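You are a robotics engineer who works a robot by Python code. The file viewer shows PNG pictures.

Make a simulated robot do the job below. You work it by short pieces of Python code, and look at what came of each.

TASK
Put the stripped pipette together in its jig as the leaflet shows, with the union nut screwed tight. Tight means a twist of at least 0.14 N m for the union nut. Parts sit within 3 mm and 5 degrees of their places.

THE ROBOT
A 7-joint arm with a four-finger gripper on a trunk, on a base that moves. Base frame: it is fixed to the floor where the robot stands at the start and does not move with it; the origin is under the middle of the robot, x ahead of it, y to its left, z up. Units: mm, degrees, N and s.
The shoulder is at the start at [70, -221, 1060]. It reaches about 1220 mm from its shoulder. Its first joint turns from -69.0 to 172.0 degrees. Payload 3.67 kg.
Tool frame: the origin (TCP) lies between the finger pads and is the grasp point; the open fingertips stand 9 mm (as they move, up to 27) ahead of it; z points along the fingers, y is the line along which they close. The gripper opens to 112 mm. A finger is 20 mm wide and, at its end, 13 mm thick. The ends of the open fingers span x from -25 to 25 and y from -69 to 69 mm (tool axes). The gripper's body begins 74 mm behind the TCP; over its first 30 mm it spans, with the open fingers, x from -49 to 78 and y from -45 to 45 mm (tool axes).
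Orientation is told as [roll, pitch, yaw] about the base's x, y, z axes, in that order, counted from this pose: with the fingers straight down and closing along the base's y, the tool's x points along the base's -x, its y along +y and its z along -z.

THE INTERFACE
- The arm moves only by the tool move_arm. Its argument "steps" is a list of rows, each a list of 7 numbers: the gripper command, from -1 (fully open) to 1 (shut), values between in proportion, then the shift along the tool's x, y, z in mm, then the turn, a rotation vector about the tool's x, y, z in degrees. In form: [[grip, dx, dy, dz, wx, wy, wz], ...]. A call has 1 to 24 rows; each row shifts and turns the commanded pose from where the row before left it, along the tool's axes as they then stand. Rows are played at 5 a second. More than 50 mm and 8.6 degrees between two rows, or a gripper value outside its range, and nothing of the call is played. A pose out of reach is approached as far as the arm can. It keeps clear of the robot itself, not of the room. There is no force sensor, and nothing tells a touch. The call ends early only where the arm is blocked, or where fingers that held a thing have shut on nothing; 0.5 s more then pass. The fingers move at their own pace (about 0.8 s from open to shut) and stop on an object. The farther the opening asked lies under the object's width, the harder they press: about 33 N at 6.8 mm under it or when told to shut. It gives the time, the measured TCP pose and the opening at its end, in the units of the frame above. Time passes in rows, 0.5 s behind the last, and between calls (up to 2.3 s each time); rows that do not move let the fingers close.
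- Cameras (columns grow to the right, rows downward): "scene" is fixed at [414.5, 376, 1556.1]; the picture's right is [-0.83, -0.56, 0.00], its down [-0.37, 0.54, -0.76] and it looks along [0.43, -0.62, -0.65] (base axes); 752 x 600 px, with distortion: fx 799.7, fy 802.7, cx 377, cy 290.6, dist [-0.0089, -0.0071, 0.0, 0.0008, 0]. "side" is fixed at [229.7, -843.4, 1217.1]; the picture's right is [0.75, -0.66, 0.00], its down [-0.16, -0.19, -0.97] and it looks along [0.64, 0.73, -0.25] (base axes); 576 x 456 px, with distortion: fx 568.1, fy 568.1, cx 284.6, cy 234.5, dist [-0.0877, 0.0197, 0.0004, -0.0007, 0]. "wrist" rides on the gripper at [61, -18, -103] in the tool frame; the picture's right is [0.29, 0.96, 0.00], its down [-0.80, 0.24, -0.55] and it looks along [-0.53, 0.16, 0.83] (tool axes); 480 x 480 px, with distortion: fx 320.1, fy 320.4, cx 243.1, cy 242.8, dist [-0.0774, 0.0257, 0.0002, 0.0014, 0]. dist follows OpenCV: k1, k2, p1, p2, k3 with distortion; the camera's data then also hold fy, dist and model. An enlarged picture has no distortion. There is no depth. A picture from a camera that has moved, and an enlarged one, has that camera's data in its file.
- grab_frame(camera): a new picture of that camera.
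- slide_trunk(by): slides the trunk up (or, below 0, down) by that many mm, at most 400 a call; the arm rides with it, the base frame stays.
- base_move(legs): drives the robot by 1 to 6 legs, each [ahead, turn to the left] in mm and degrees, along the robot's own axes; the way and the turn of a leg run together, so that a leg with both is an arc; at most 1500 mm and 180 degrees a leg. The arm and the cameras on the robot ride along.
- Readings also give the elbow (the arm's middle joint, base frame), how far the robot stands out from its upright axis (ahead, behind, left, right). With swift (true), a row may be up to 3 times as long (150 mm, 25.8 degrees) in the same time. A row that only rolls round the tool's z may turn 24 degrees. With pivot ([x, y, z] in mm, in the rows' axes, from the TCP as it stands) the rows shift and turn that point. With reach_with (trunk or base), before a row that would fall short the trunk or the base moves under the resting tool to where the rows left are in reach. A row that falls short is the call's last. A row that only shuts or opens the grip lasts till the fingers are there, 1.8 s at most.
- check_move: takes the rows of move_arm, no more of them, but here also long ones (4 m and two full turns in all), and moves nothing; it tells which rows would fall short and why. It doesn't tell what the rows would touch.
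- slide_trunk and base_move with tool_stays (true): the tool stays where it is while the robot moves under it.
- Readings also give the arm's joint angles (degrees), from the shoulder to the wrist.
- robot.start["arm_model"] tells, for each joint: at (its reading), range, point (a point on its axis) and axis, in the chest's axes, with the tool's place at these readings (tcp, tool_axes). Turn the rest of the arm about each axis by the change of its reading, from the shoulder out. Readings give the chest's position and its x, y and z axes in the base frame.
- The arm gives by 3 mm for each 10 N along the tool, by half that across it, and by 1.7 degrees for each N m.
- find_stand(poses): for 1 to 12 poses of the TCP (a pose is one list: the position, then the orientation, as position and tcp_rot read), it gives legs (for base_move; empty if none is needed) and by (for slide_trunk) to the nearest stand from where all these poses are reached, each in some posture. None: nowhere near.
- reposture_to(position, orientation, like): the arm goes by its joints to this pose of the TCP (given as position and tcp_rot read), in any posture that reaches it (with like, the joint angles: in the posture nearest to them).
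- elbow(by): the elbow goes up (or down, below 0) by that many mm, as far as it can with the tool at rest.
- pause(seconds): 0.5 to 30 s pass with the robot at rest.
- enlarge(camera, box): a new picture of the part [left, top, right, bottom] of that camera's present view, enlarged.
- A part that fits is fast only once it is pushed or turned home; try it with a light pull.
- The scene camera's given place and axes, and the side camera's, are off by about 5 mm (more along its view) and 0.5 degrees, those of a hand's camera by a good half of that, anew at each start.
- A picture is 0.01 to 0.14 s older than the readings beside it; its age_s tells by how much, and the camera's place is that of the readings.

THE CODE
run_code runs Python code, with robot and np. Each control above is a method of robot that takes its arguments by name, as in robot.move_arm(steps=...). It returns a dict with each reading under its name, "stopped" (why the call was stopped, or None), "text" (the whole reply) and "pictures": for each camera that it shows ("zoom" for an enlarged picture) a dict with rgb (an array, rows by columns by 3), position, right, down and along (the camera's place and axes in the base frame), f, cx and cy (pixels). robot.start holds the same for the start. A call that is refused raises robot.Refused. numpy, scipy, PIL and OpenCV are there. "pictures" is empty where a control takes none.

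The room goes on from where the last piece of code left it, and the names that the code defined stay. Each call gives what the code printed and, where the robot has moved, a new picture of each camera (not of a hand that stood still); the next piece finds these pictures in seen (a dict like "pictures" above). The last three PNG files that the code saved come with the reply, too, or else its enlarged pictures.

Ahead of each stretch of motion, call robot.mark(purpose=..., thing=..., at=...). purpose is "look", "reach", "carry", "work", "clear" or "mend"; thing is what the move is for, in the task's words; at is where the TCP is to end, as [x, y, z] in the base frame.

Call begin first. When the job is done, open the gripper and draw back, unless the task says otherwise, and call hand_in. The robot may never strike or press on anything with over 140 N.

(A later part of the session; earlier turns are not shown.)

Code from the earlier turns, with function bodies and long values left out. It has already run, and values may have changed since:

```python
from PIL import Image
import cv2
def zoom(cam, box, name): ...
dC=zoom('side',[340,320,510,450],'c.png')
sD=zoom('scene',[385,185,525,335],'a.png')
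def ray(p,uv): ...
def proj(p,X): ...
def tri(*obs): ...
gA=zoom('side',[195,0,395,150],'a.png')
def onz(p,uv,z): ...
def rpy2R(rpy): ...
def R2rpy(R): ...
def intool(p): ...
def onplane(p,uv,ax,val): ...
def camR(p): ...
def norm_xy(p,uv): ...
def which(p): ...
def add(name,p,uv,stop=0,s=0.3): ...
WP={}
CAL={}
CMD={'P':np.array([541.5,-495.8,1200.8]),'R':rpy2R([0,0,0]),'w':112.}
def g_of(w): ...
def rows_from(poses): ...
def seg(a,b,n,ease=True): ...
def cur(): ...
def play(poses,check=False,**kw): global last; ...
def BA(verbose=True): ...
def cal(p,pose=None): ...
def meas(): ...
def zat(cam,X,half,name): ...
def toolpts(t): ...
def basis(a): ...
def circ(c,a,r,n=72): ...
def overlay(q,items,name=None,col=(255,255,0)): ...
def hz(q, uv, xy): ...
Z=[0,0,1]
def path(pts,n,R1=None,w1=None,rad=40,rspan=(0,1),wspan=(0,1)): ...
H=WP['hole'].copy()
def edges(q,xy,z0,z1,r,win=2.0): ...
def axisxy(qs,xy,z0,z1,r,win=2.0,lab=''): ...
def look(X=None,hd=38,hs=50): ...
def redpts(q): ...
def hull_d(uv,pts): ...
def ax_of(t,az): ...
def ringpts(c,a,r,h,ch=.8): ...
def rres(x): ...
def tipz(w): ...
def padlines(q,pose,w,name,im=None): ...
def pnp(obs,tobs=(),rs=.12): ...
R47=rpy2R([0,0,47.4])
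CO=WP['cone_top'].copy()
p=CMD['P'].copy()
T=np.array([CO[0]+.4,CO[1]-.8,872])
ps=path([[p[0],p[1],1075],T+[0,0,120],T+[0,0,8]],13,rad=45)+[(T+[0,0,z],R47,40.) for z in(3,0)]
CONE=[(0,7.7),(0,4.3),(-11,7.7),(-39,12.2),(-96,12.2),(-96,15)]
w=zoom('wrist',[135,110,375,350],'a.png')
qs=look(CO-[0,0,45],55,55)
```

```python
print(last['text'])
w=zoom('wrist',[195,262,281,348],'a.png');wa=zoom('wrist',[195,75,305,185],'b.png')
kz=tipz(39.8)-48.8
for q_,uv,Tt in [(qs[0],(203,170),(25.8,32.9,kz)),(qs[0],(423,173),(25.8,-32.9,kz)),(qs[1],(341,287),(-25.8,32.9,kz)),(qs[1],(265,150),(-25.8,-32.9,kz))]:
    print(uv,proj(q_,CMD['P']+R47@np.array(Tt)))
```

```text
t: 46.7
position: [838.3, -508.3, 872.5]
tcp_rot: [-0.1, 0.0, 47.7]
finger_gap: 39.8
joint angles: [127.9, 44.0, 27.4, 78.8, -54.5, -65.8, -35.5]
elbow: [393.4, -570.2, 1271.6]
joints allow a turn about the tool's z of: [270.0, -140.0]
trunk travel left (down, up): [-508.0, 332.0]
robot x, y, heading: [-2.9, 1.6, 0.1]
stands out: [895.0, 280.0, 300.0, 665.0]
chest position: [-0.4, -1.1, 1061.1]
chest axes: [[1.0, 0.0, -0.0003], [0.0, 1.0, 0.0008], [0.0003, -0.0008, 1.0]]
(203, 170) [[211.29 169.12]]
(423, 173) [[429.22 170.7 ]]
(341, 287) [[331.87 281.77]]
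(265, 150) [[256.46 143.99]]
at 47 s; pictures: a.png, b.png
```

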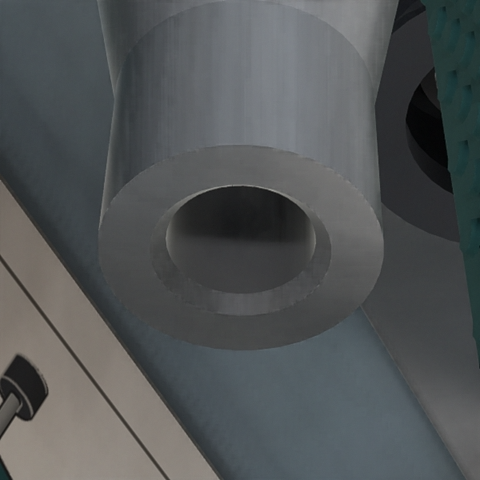

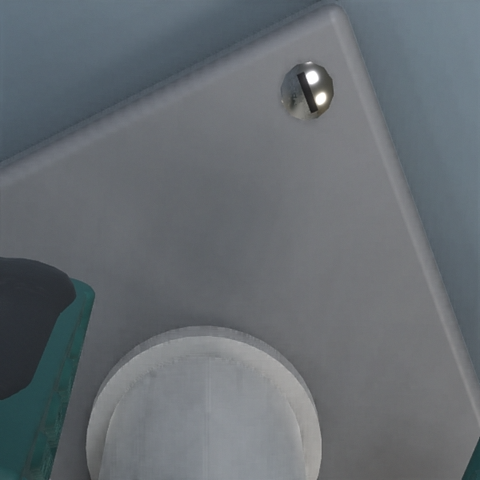

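```python
Pt,Rt=pnp([(w,(241.5,246),CO),(wa,(307,92),WP['trayB_s2'])],[(qs[0],(203,170),(25.8,32.9,kz)),(qs[0],(423,173),(25.8,-32.9,kz)),(qs[1],(341,287),(-25.8,32.9,kz)),(qs[1],(265,150),(-25.8,-32.9,kz))])
ct=Rt.T@(CO-Pt);print('cone top in tool',ct)
qt=cal(w,(np.zeros(3),np.eye(3)));ct2=onplane(qt,(241.5,246),2,ct[2]);print(ct2,[onplane(qt,uv,2,ct[2]) for uv in[(99,246),(384,246),(150,250),(333,250)]])
p=CMD['P']+R47@np.array([(ct[0]+ct2[0])/2,(ct[1]+ct2[1])/2,0])
robot.mark(purpose='reach',thing='shaft',at=list(p))
r=play([(p,R47,34.),(p,R47,26.),(p,R47,16.),(p,R47,16.)])
w=zoom('wrist',[135,110,375,350],'a.png')
qs=look(CO-[0,0,45],55,55)
```

```text
offset [-3.31  1.16  0.46  0.03  0.07 -0.01] res [-0.12  0.98  0.8   0.1  -0.55 -0.18 -1.47 -0.82 -0.05 -0.21 -0.02 -0.68 -1.1   0.39  0.15  0.29  0.55 -0.07]
cone top in tool [ -1.7   -2.34 -34.16]
[ -1.3   -2.42 -34.16] [array([ -3.45,  -9.53, -34.16]), array([  0.85,   4.68, -34.16]), array([ -2.96,  -6.91, -34.16]), array([ -0.2 ,   2.23, -34.16])]
stopped None t 47.8 cmd [ 841.27 -508.89  872.  ] [ 0.   0.  47.4] | meas-cmd [ 0.03 -0.01  2.3 ] rot [0.1, 0.0, 47.6] gap 21.7 
  q [127.5, 43.7, 27.7, 78.0, -54.1, -66.2, -36.0] chest [-0.3, -1.1, 1061.1]
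at 48 s; pictures: scene, wrist, side, a.png, b.png, c.png
```

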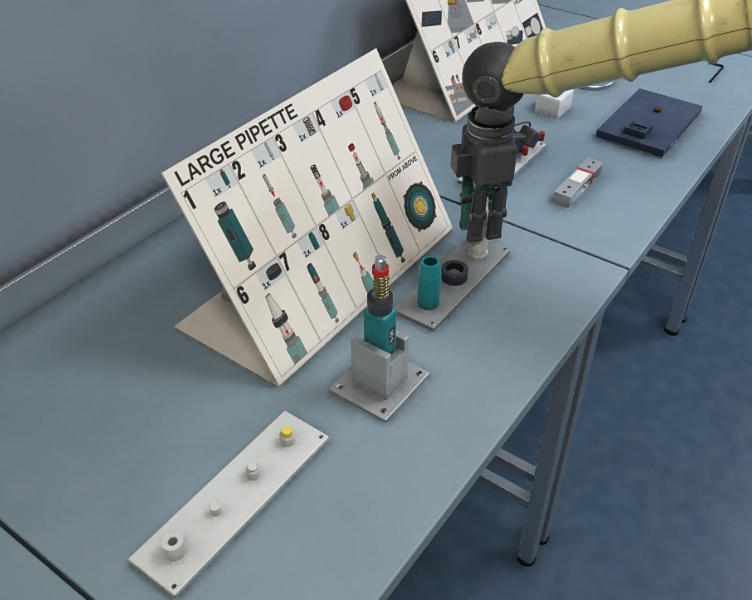

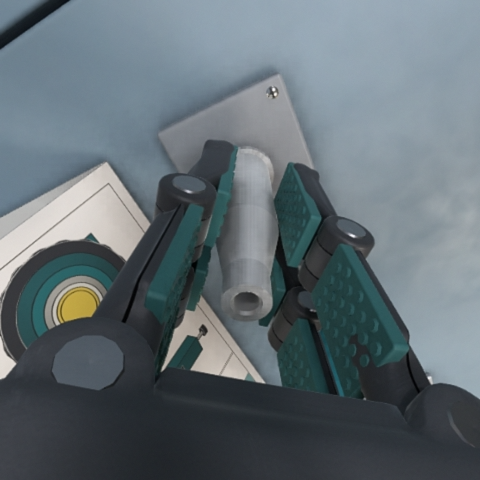

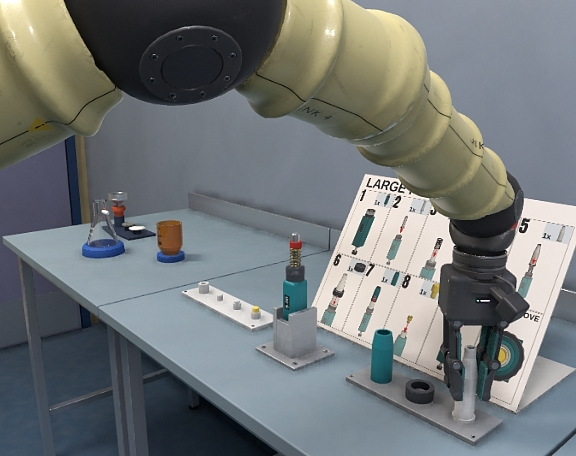

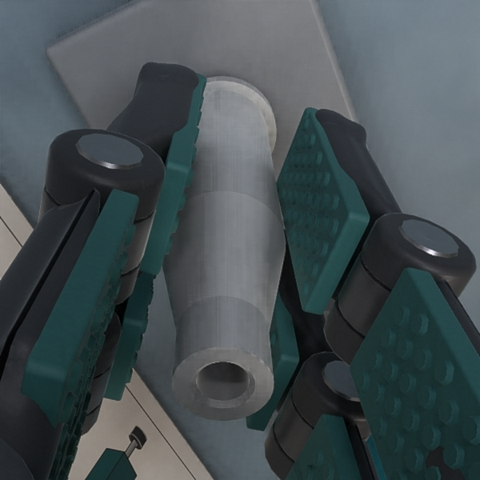

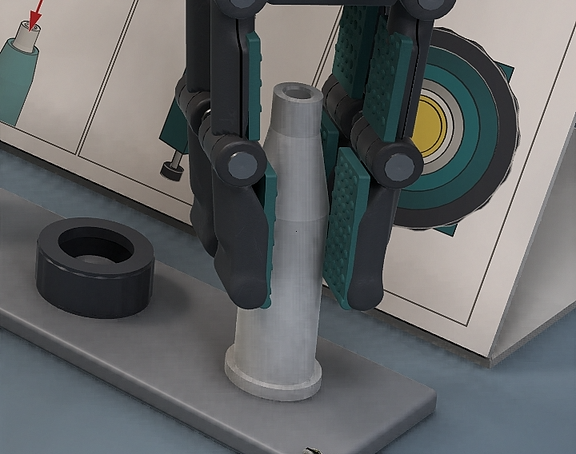

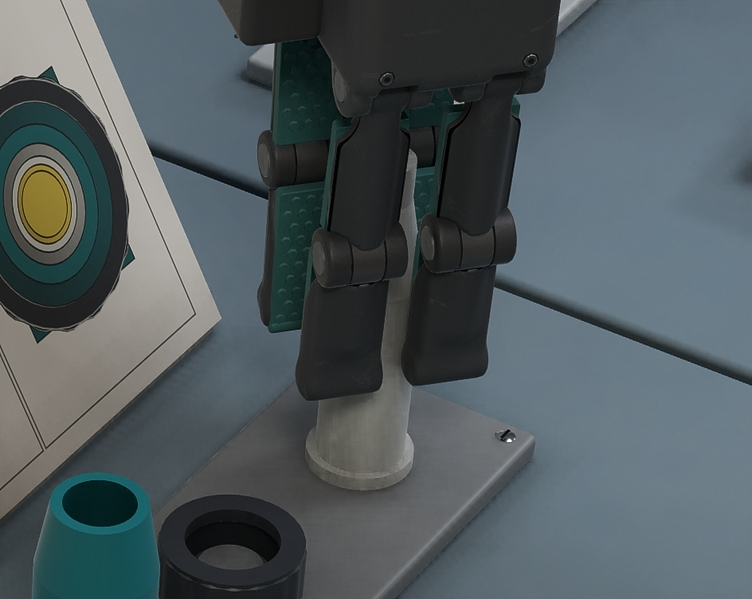

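```python
T=np.array([815.0,-208.9,1075.]);p=CMD['P'].copy()
robot.mark(purpose='carry',thing='shaft',at=list(T))
ps=path([p+[0,0,130],T+[0,-50,32],T+[0,0,28],T+[0,0,7]],15,rad=50)+[(T+[0,0,z],R47,16.) for z in(3,0)]
r=play(ps)
w=zoom('wrist',[135,110,375,350],'a.png')
qs=look(H+[0,0,60])
axisxy(qs,H,930,936,15,lab='boss');axisxy(qs,H,994,999,6.4,win=1.2,lab='rod top');axisxy(qs,H,982,988,9.5,win=1.2,lab='seal');axisxy(qs,H,1020,1026,12.4,win=2,lab='shaft');
```

```text
stopped None t 51.8 cmd [ 815.  -208.9 1075. ] [ 0.   0.  47.4] | meas-cmd [0.6 1.5 3.4] rot [0.1, 0.0, 47.6] gap 21.7 
  q [139.3, 26.3, 37.0, 85.7, -43.3, -74.5, -15.9] chest [-0.6, -0.7, 1060.8]
boss xy [ 813.46 -205.99] offs [-2.0, 0.05] widths [30.0, 29.9]
rod top xy [ 814.59 -208.31] offs [0.4, 0.43] widths [12.4, 13.05]
seal xy [ 814.62 -208.46] offs [0.53, 0.48] widths [19.05, 19.15]
shaft xy [ 813.76 -208.03] offs [-0.4, 0.95] widths [24.9, 25.0]
at 52 s; pictures: scene, wrist, side, a.png, b.png, c.png
```

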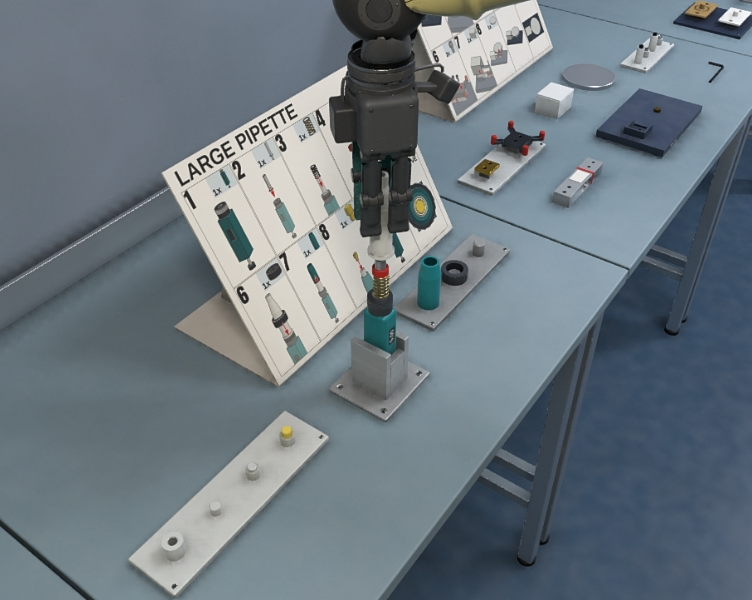

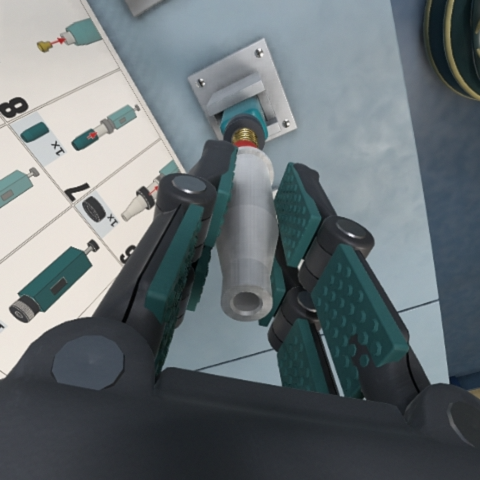

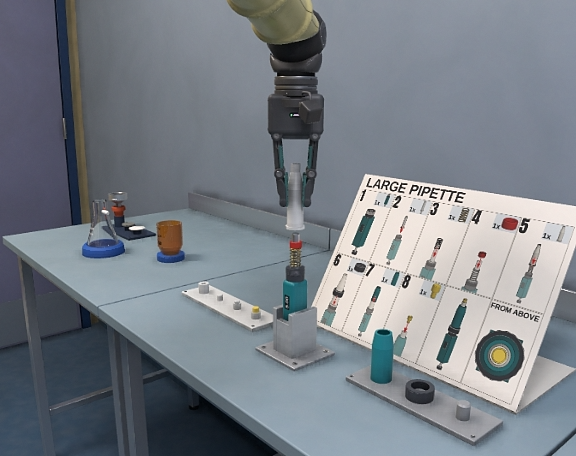

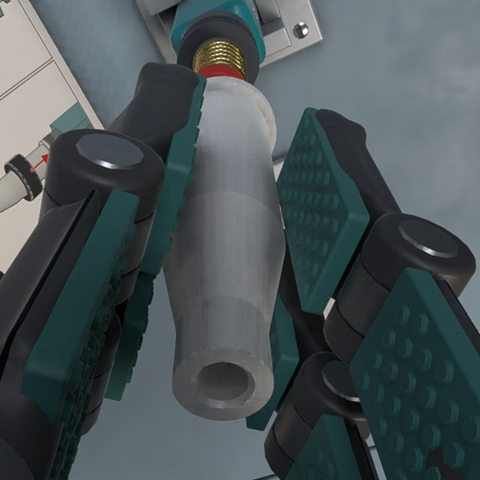

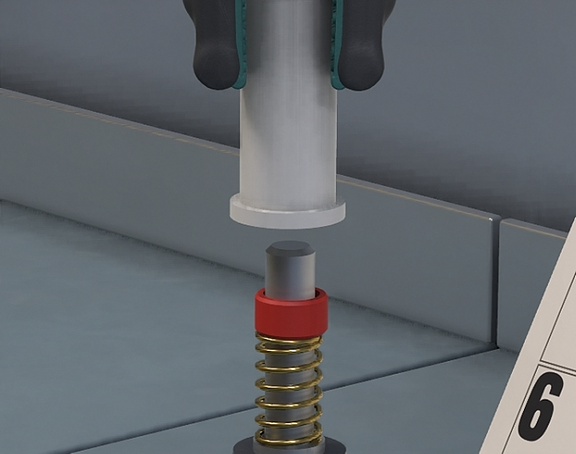

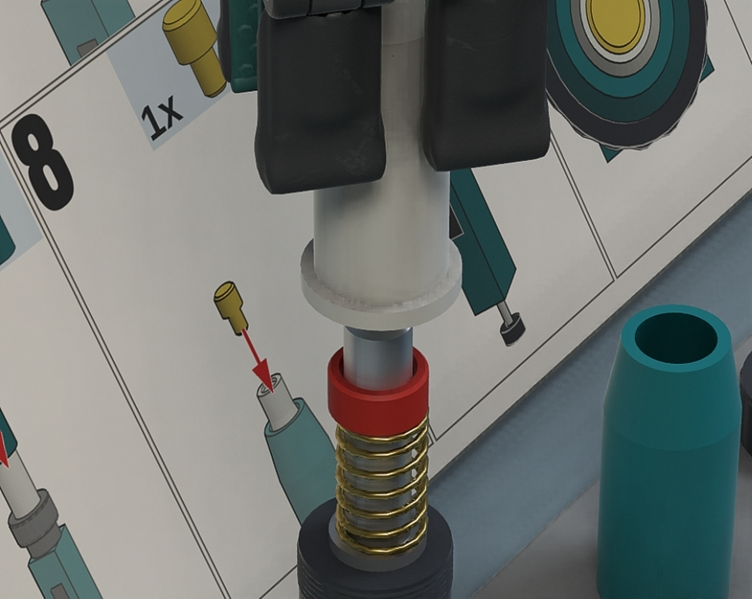

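```python
print([hz(qs[0],uv,H) for uv in [(230,199),(230,213),(256,296),(256,329)]])
p=CMD['P']+[.75,-.3,0]
robot.mark(purpose='carry',thing='shaft',at=[p[0],p[1],1012])
r=play([(p+[0,0,-z],R47,16.) for z in (4,10,15,18)])
qs=look(H+[0,0,40])
axisxy(qs,H,930,936,15,lab='boss');axisxy(qs,H,981,984,9.5,win=1.2,lab='seal');axisxy(qs,H,1003,1009,12.4,win=2,lab='shaft');
```

```text
[(np.float64(1015.54), -15.31), (np.float64(1011.8), -15.32), (np.float64(989.43), -8.6), (np.float64(980.47), -8.61)]
stopped None t 52.9 cmd [ 815.75 -209.2  1057.  ] [ 0.   0.  47.4] | meas-cmd [1.75 2.6  1.6 ] rot [0.1, 0.0, 47.6] gap 21.7 
  q [138.5, 26.2, 36.5, 86.4, -43.6, -73.0, -15.7] chest [-0.4, -0.8, 1060.8]
boss xy [ 814.62 -207.61] offs [-0.05, 0.0] widths [29.6, 29.9]
seal xy [ 814.61 -208.48] offs [0.53, 0.5] widths [19.05, 19.1]
shaft xy [ 815.23 -208.06] offs [0.7, -0.25] widths [25.0, 25.0]
at 53 s; pictures: scene, wrist, side, b.png, c.png
```

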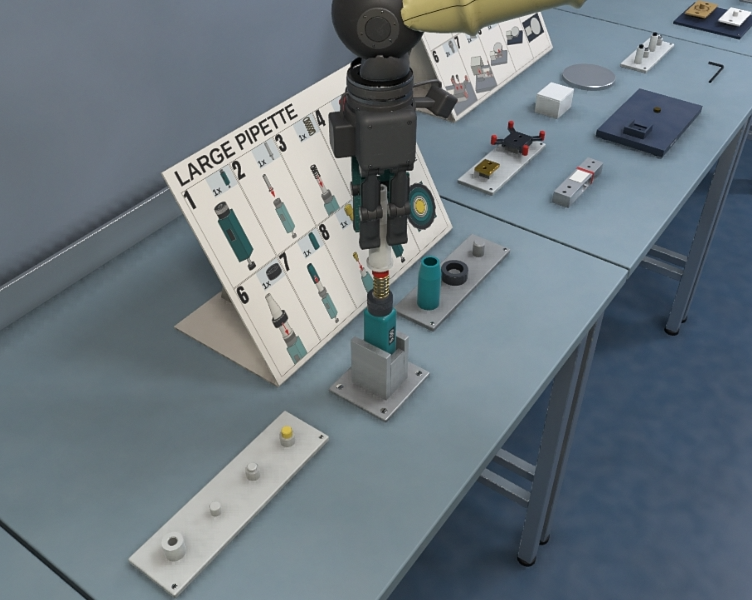

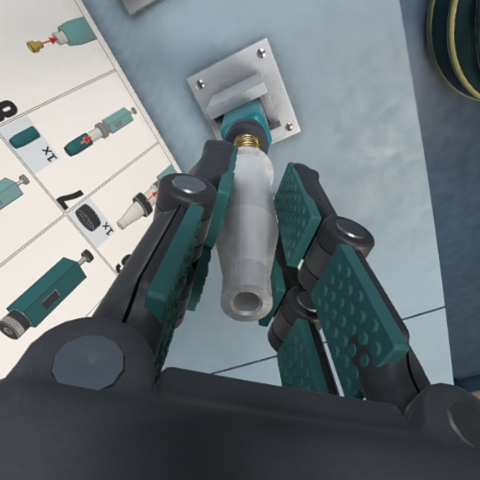

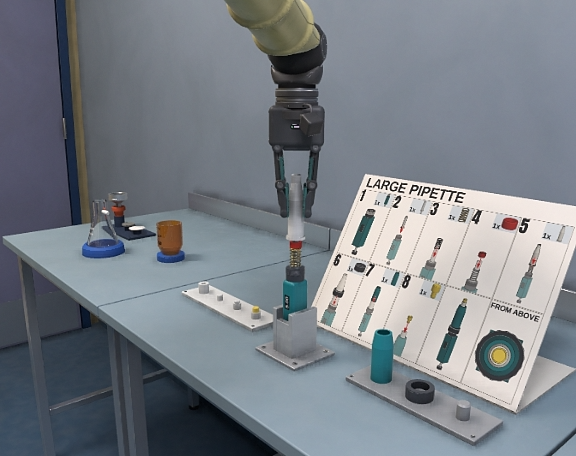

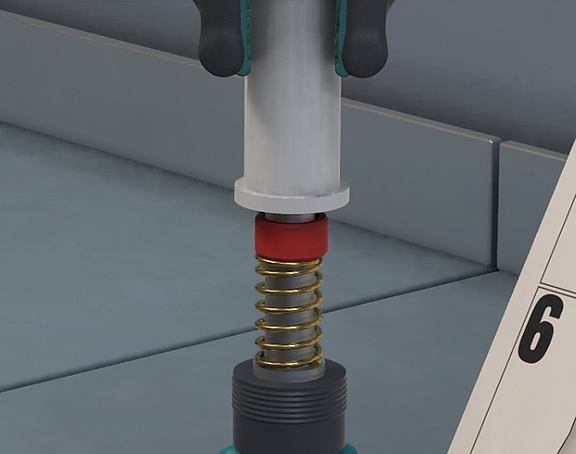

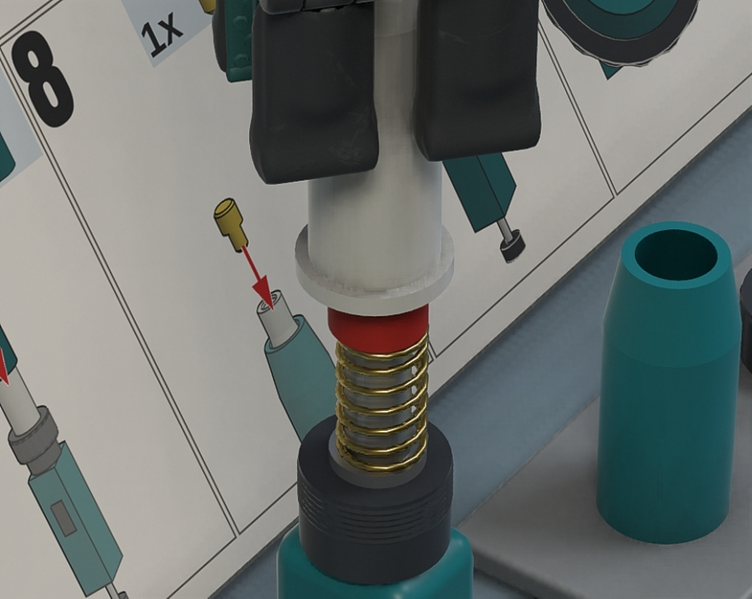

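```python
p=CMD['P']+[-.45,-.25,0]
r=play([(p+[0,0,-z],R47,16.) for z in (1,3,5,8,11)])
qs=look(H+[0,0,40])
axisxy(qs,H,930,936,15,lab='boss');axisxy(qs,H,993,999,12.4,win=2,lab='shaft');
```

```text
stopped None t 54.2 cmd [ 815.3  -209.45 1046.  ] [ 0.   0.  47.4] | meas-cmd [-0.4   0.95  2.7 ] rot [0.1, 0.0, 47.6] gap 21.7 
  q [138.2, 26.4, 36.0, 87.4, -44.0, -71.7, -15.4] chest [-0.4, -0.9, 1060.8]
boss xy [ 814.57 -207.58] offs [-0.1, 0.03] widths [29.5, 29.85]
shaft xy [ 813.39 -208.96] offs [-0.05, 1.78] widths [25.0, 24.45]
at 54 s; pictures: scene, wrist, side, b.png, c.png
```

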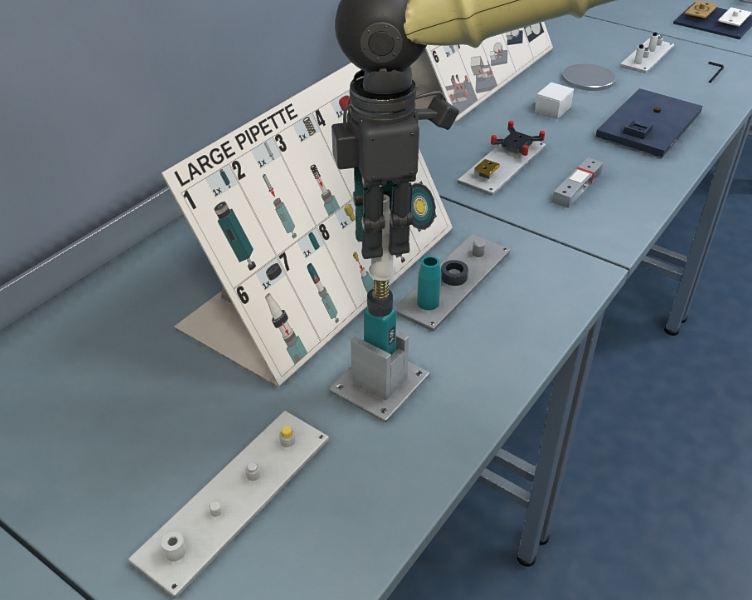

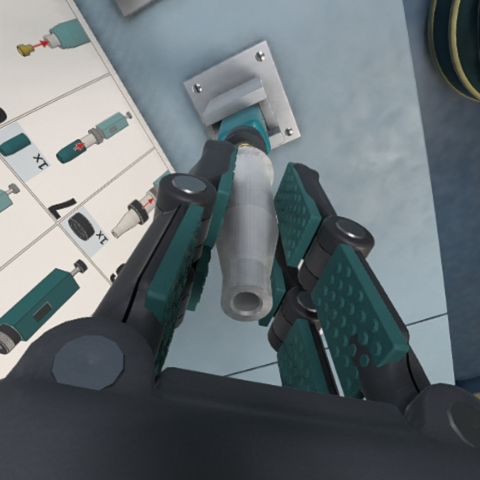

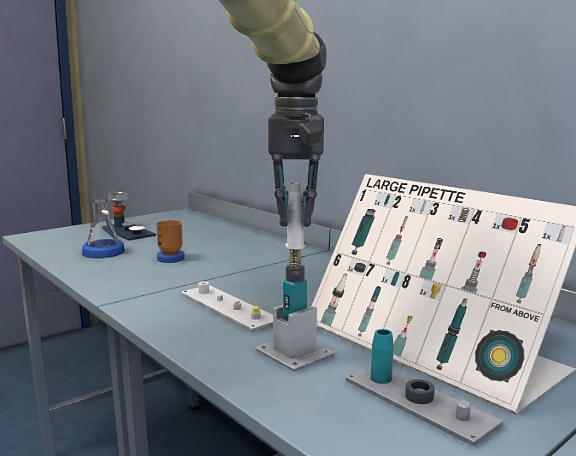

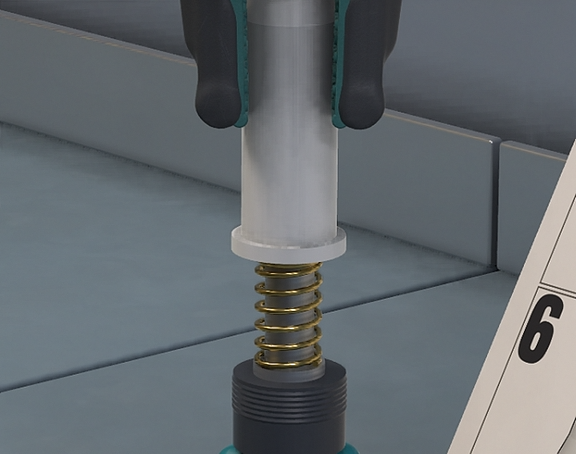

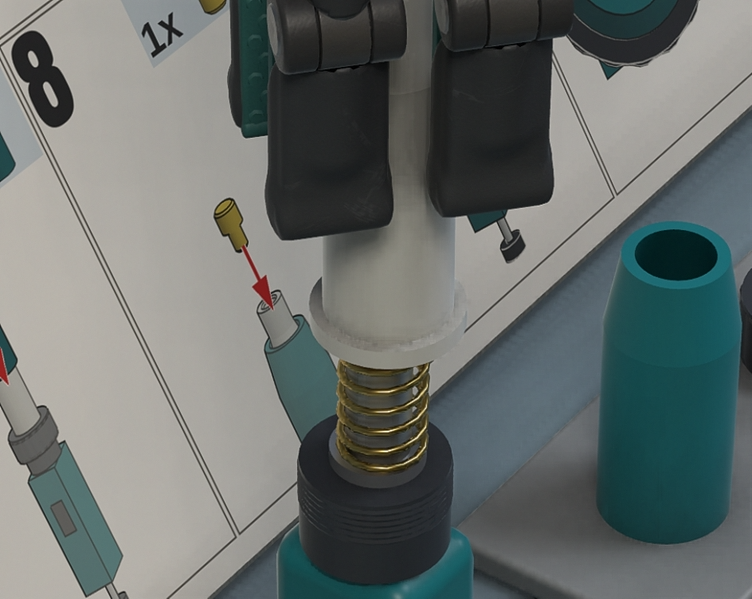

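```python
p=np.array([815.9,-208.55,1046])
r=play([(p+[0,0,-z],R47,16.) for z in (3,9,16,23,27,29)])
qs=look(H+[0,0,25])
axisxy(qs,H,930,936,15,lab='boss');axisxy(qs,H,966,972,12.4,win=2,lab='shaft');
```

```text
stopped None t 55.7 cmd [ 815.9  -208.55 1017.  ] [ 0.   0.  47.4] | meas-cmd [1.1  2.25 1.6 ] rot [0.1, 0.0, 47.6] gap 21.7 
  q [136.6, 26.5, 35.8, 88.4, -45.2, -69.6, -14.6] chest [-0.4, -0.7, 1060.8]
boss xy [ 814.62 -207.61] offs [-0.05, 0.0] widths [29.6, 29.9]
shaft xy [ 814.73 -207.94] offs [0.25, 0.1] widths [25.0, 25.1]
at 56 s; pictures: scene, wrist, side, b.png, c.png
```

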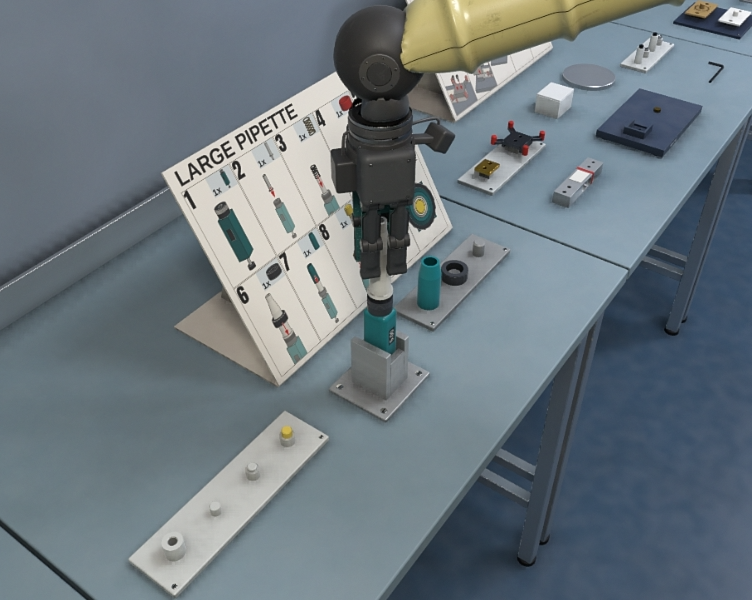

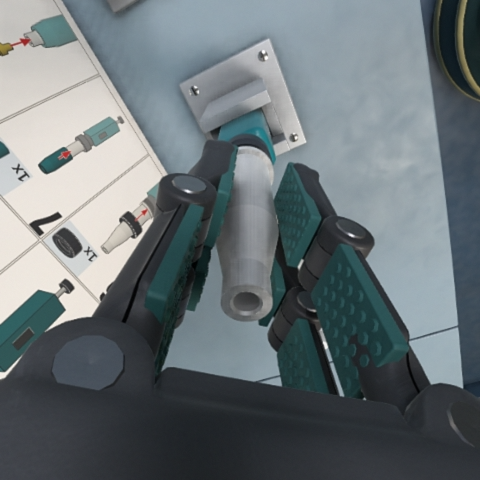

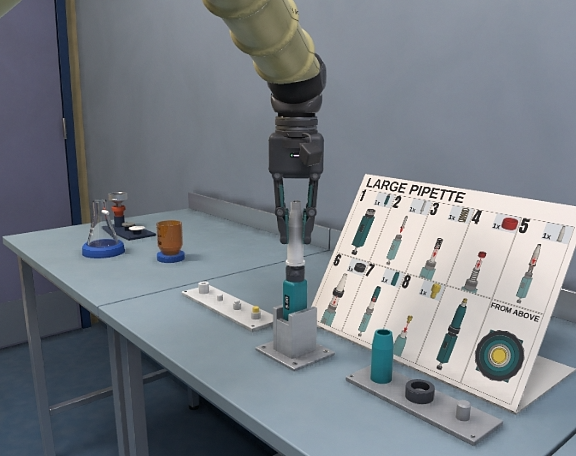

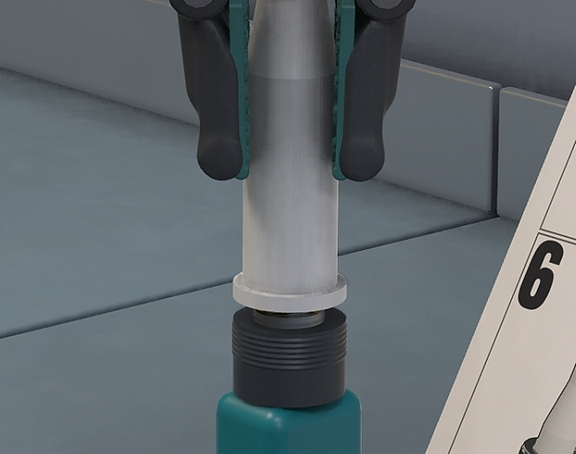

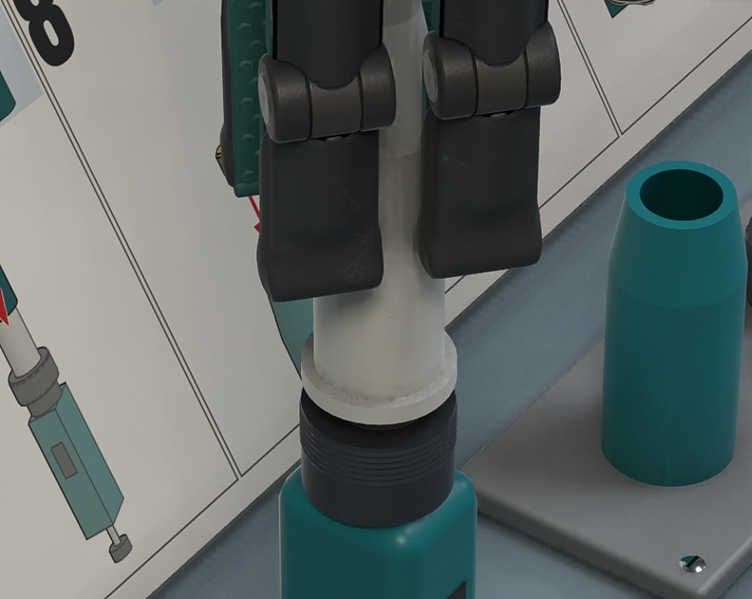

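```python
print([hz(qs[0],uv,H) for uv in [(233,281),(233,294)]])
p=CMD['P']+[-.1,.15,0]
robot.mark(purpose='work',thing='shaft',at=[p[0],p[1],1009])
r=play([(p+[0,0,-z],R47,16.) for z in (2,4,6,8)])
qs=look(H+[0,0,25])
axisxy(qs,H,930,936,15,lab='boss');axisxy(qs,H,962,968,12.4,win=2,lab='shaft');
```

```text
[(np.float64(957.57), -14.71), (np.float64(953.98), -14.72)]
stopped None t 56.7 cmd [ 815.8 -208.4 1009. ] [ 0.   0.  47.4] | meas-cmd [0.8 1.  3.9] rot [-0.3, 0.0, 47.7] gap 21.7 
  q [136.4, 26.5, 35.5, 88.8, -45.5, -68.8, -14.4] chest [-0.9, -0.7, 1060.9]
boss xy [ 814.47 -207.44] offs [-0.27, 0.03] widths [29.55, 29.95]
shaft xy [ 814.36 -207.97] offs [0.0, 0.43] widths [25.0, 25.05]
at 57 s; pictures: scene, wrist, side, b.png, c.png
```

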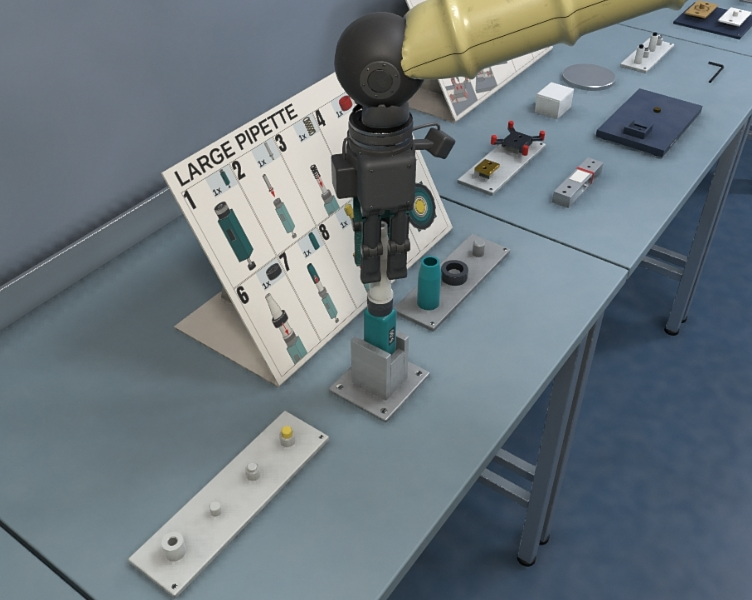

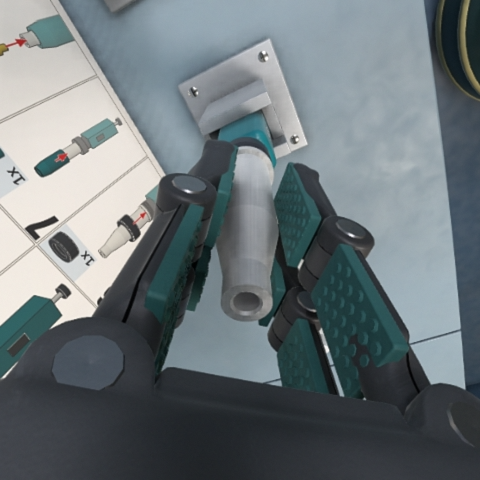

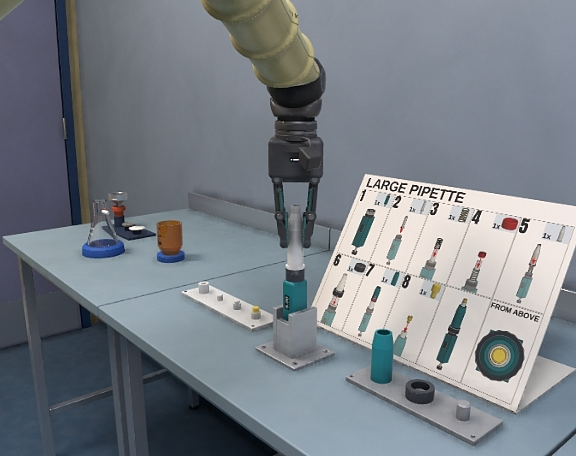

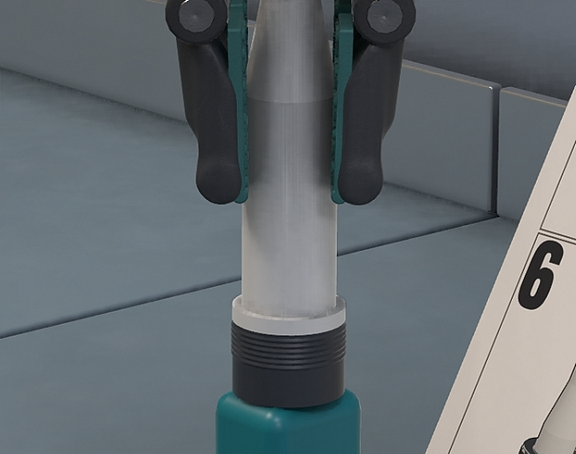

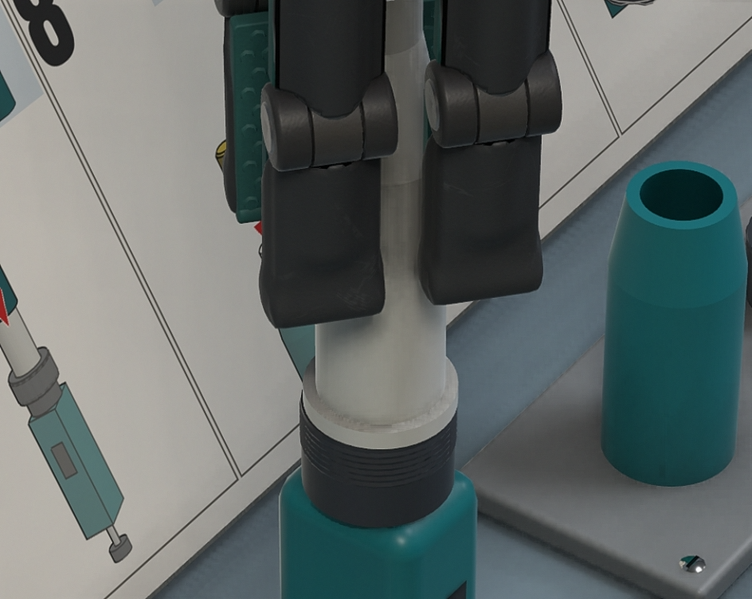

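```python
d=cal(zat('side',H+[0,0,115],38,'a.png'))
im=gA['rgb'][0:140,90:440].astype(float);im=np.clip(255*(im/255)**0.6,0,255).astype(np.uint8)
im=cv2.resize(im,None,fx=3,fy=3,interpolation=cv2.INTER_CUBIC)
q=cal(gA);P0,R0s=CAL['ss'][0]
for z,col in((-74,(255,255,0)),(-80,(255,0,0))):
    for T_ in([25,0,z],[0,0,z],[-25,0,z],[25,15,z],[25,-15,z]):
        uv=(proj(q,P0+R0s@np.array(T_))[0]-[90,0]+.5)*3-.5;cv2.circle(im,tuple(int(v) for v in np.round(uv)),2,col,-1)
Image.fromarray(im).save('b.png')
```

```text
at 57 s; pictures: a.png, b.png
```

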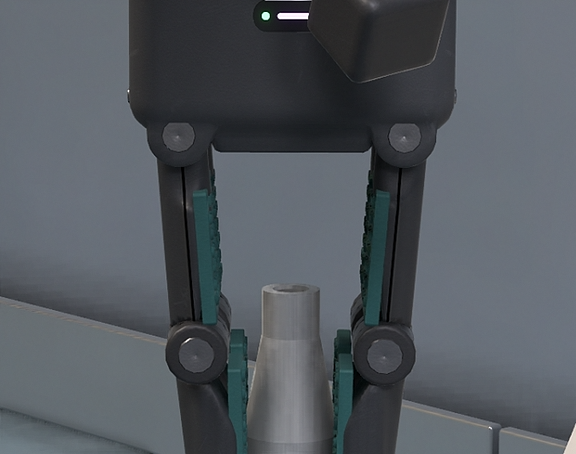

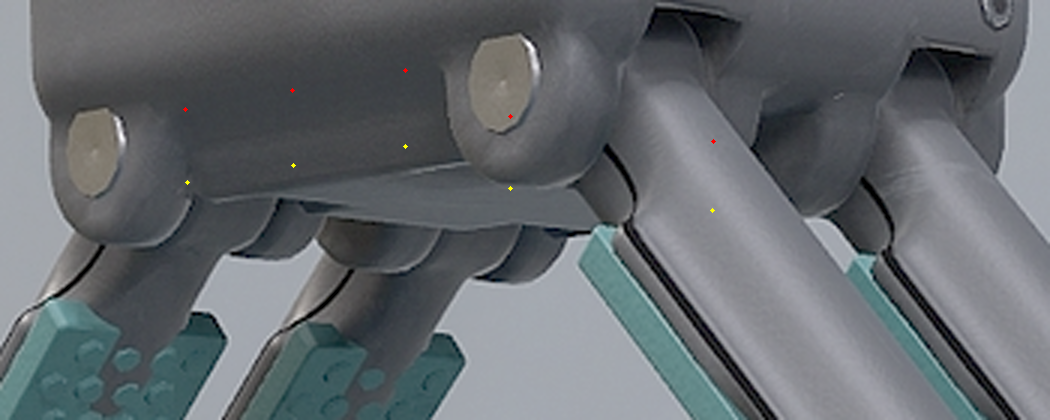

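```python
NU=WP['nut_top'].copy()
print(NU);axisxy([cal(dC),cal(sD)],NU,812,820,20,win=1.5,lab='nut')
p=CMD['P'].copy();R90=rpy2R([0,0,90])
robot.mark(purpose='clear',thing='shaft',at=[p[0],p[1],1085])
r=play([(p+[0,0,1.2],R47,16.),(p+[0,0,1.2],R47,34.),(p+[0,0,8],R47,44.),(p+[0,0,28],R47,48.),(p+[0,0,55],R47,52.),(p+[0,0,78],R47,56.)])
robot.mark(purpose='reach',thing='union nut',at=[NU[0],NU[1],845])
T=np.array([NU[0]+2,NU[1]-1,845.5])
ps=path([[p[0],p[1],1110],T+[-5,40,230],T+[0,0,150],T+[0,0,10]],14,R1=R90,rspan=(.05,.7),rad=50)+[(T+[0,0,z],R90,56.) for z in(3,0)]
print(np.array([q[0] for q in ps]))
r=play(ps)
NUT=[(0,19.7),(0,13),(-16.3,19.7)]
w=zoom('wrist',[150,100,340,290],'a.png')
overlay(cal(w,cur()[:2]),[(NU,Z,NUT)],'a.png')
qs=look(NU+[0,0,20],50,50)
```

```text
[ 839.23 -437.48  824.03]
nut xy [ 838.77 -437.51] offs [-0.22, 0.43] widths [39.85, 38.95]
stopped None t 58.6 cmd [ 815.8 -208.4 1087. ] [ 0.   0.  47.4] | meas-cmd [-0.4  2.   2.8] rot [0.0, -0.1, 47.5] gap 56.3 
  q [140.0, 25.9, 37.0, 85.1, -42.6, -75.3, -16.3] chest [-0.5, -0.9, 1059.8]
[[ 815.81 -208.5  1099.36]
 [ 817.81 -227.05 1104.92]
 [ 820.76 -254.53 1101.61]
 [ 824.28 -287.31 1095.68]
 [ 828.25 -324.21 1088.98]
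 [ 832.5  -363.7  1080.97]
 [ 836.52 -399.81 1060.75]
 [ 839.27 -422.8  1026.17]
 [ 840.75 -434.6   987.5 ]
 [ 841.23 -438.43  950.03]
 [ 841.23 -438.48  916.54]
 [ 841.23 -438.48  888.68]
 [ 841.23 -438.48  867.86]
 [ 841.23 -438.48  855.5 ]
 [ 841.23 -438.48  848.5 ]
 [ 841.23 -438.48  845.5 ]]
stopped None t 62.2 cmd [ 841.23 -438.48  845.5 ] [ 0.  0. 90.] | meas-cmd [1.57 1.78 0.6 ] rot [-0.1, -0.1, 89.8] gap 56.3 
  q [123.0, 43.6, 35.4, 82.4, -60.2, -65.7, -69.0] chest [-0.3, -1.6, 1060.7]
at 62 s; pictures: scene, wrist, side, a.png, b.png, c.png
```

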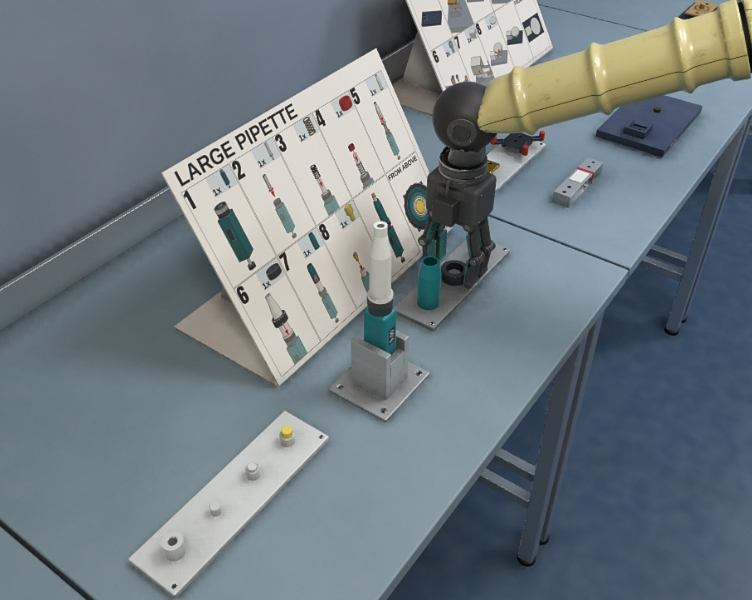

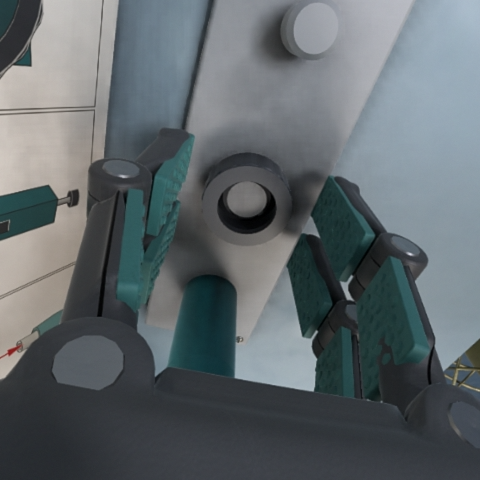

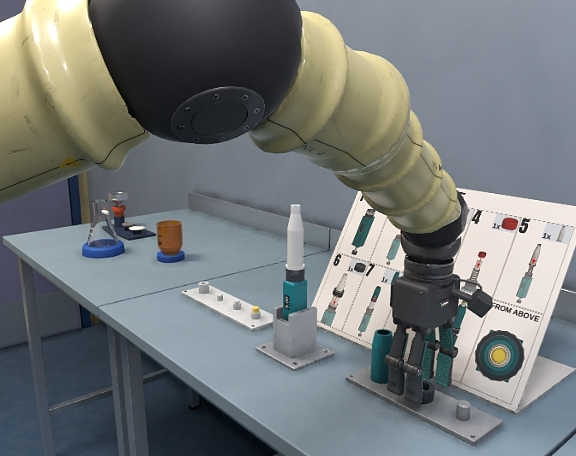

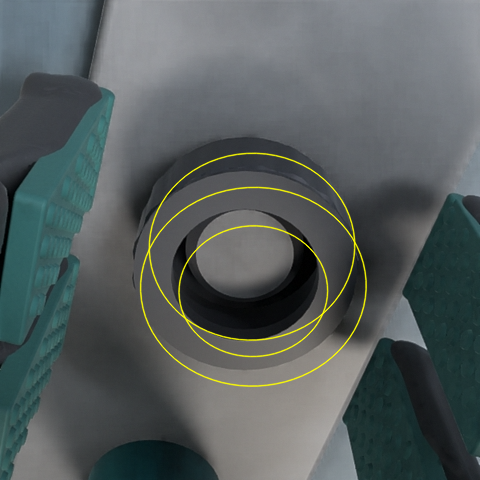

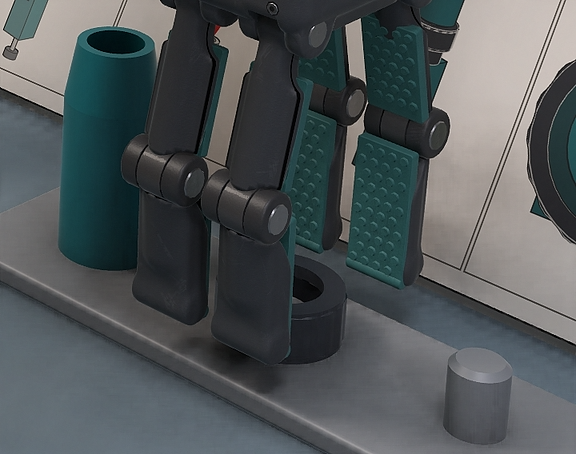

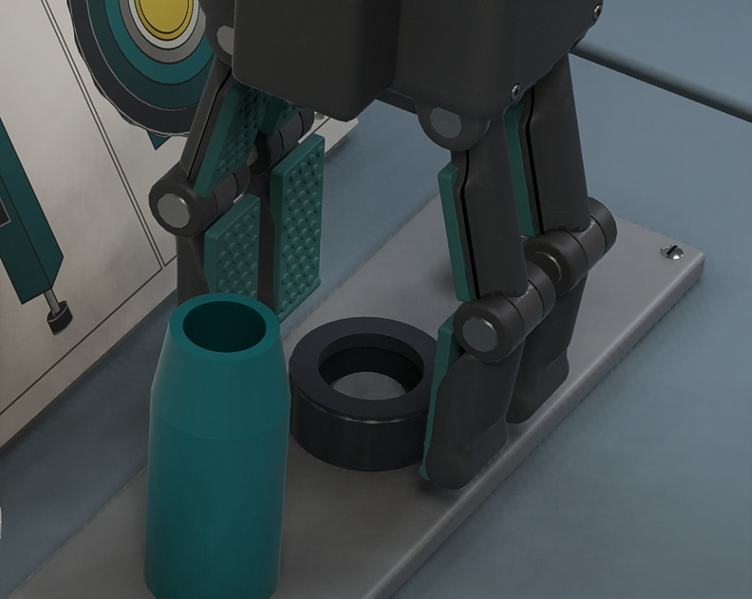

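```python
kz=tipz(56.3)-48.8;ky=56.3/2+13
NU[:2]=[839.0,-437.5]
Pt,Rt=pnp([(w,(246,271.5),NU)],[(qs[0],(279,221),(25.8,ky,kz)),(qs[0],(440,136),(25.8,-ky,kz)),(qs[0],(318,36),(25.6,28.1,-77.1)),(qs[1],(480,335),(-25.8,ky,kz)),(qs[1],(174,211),(-25.8,-ky,kz)),(qs[1],(446,124),(-25.6,28.1,-77.1))])
nt=Rt.T@(NU-Pt);print('nut top in tool',nt)
overlay(cal(w,(Pt,Rt)),[(NU,Z,NUT+[(-4,13)])],'a.png')
overlay(qs[1],[(NU,Z,NUT+[(-4,13)])],'b.png');
overlay(cal(dC),[(NU,Z,NUT+[(-4,13)])],'c.png');
```

```text
offset [-1.97  2.15  1.27  0.16  0.07  0.01] res [ 0.51  3.37 -1.02 -1.11 -2.41 -1.33 -1.7  -0.84 -0.18 -0.38  0.25  0.03  0.64  0.09 -0.66  0.72  0.42  1.37  0.6   0.07]
nut top in tool [ 1.24  0.24 22.73]
at 62 s; pictures: a.png, b.png, c.png
```

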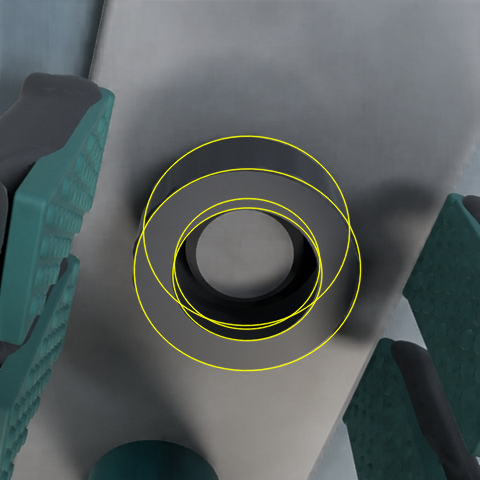

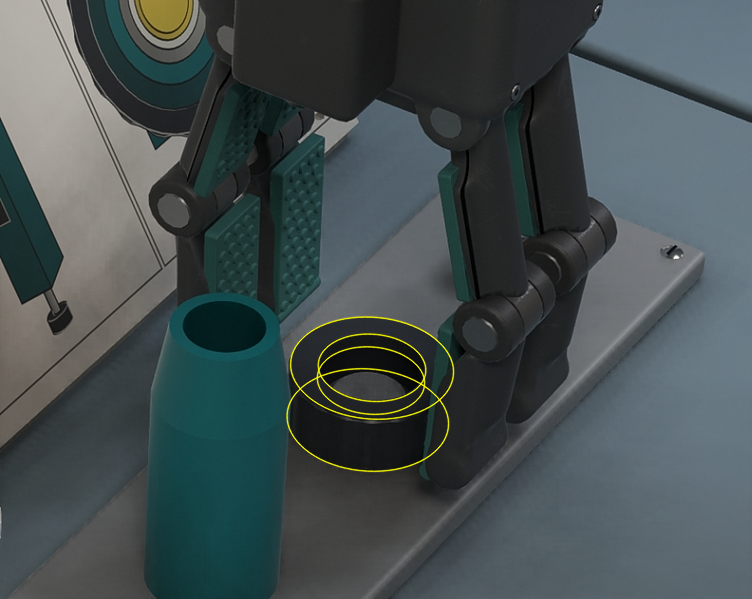

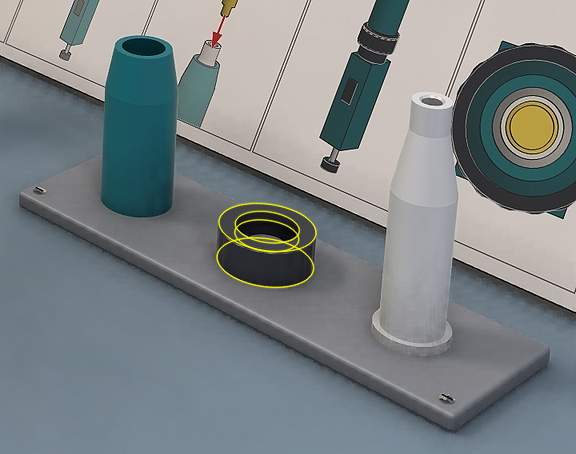

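```python
p=CMD['P']+R90@np.array([1.6,0.1,2.1])
robot.mark(purpose='reach',thing='union nut',at=list(p))
r=play([(p,R90,50.),(p,R90,42.),(p,R90,32.),(p,R90,32.)])
w=zoom('wrist',[150,100,340,290],'a.png')
I3=(np.zeros(3),np.eye(3))
overlay(cal(w,I3),[(np.array([0,0,20.5]),[0,0,-1],NUT)],'a.png')
qs=look(NU+[0,0,20],50,50)
```

```text
stopped None t 63.3 cmd [ 841.13 -440.08  843.4 ] [ 0.  0. 90.] | meas-cmd [0.07 1.78 1.9 ] rot [-0.1, -0.2, 89.8] gap 36.8 
  q [123.0, 43.8, 35.3, 82.4, -60.2, -65.6, -69.2] chest [-0.6, -1.6, 1060.8]
at 63 s; pictures: scene, wrist, side, a.png, b.png, c.png
```

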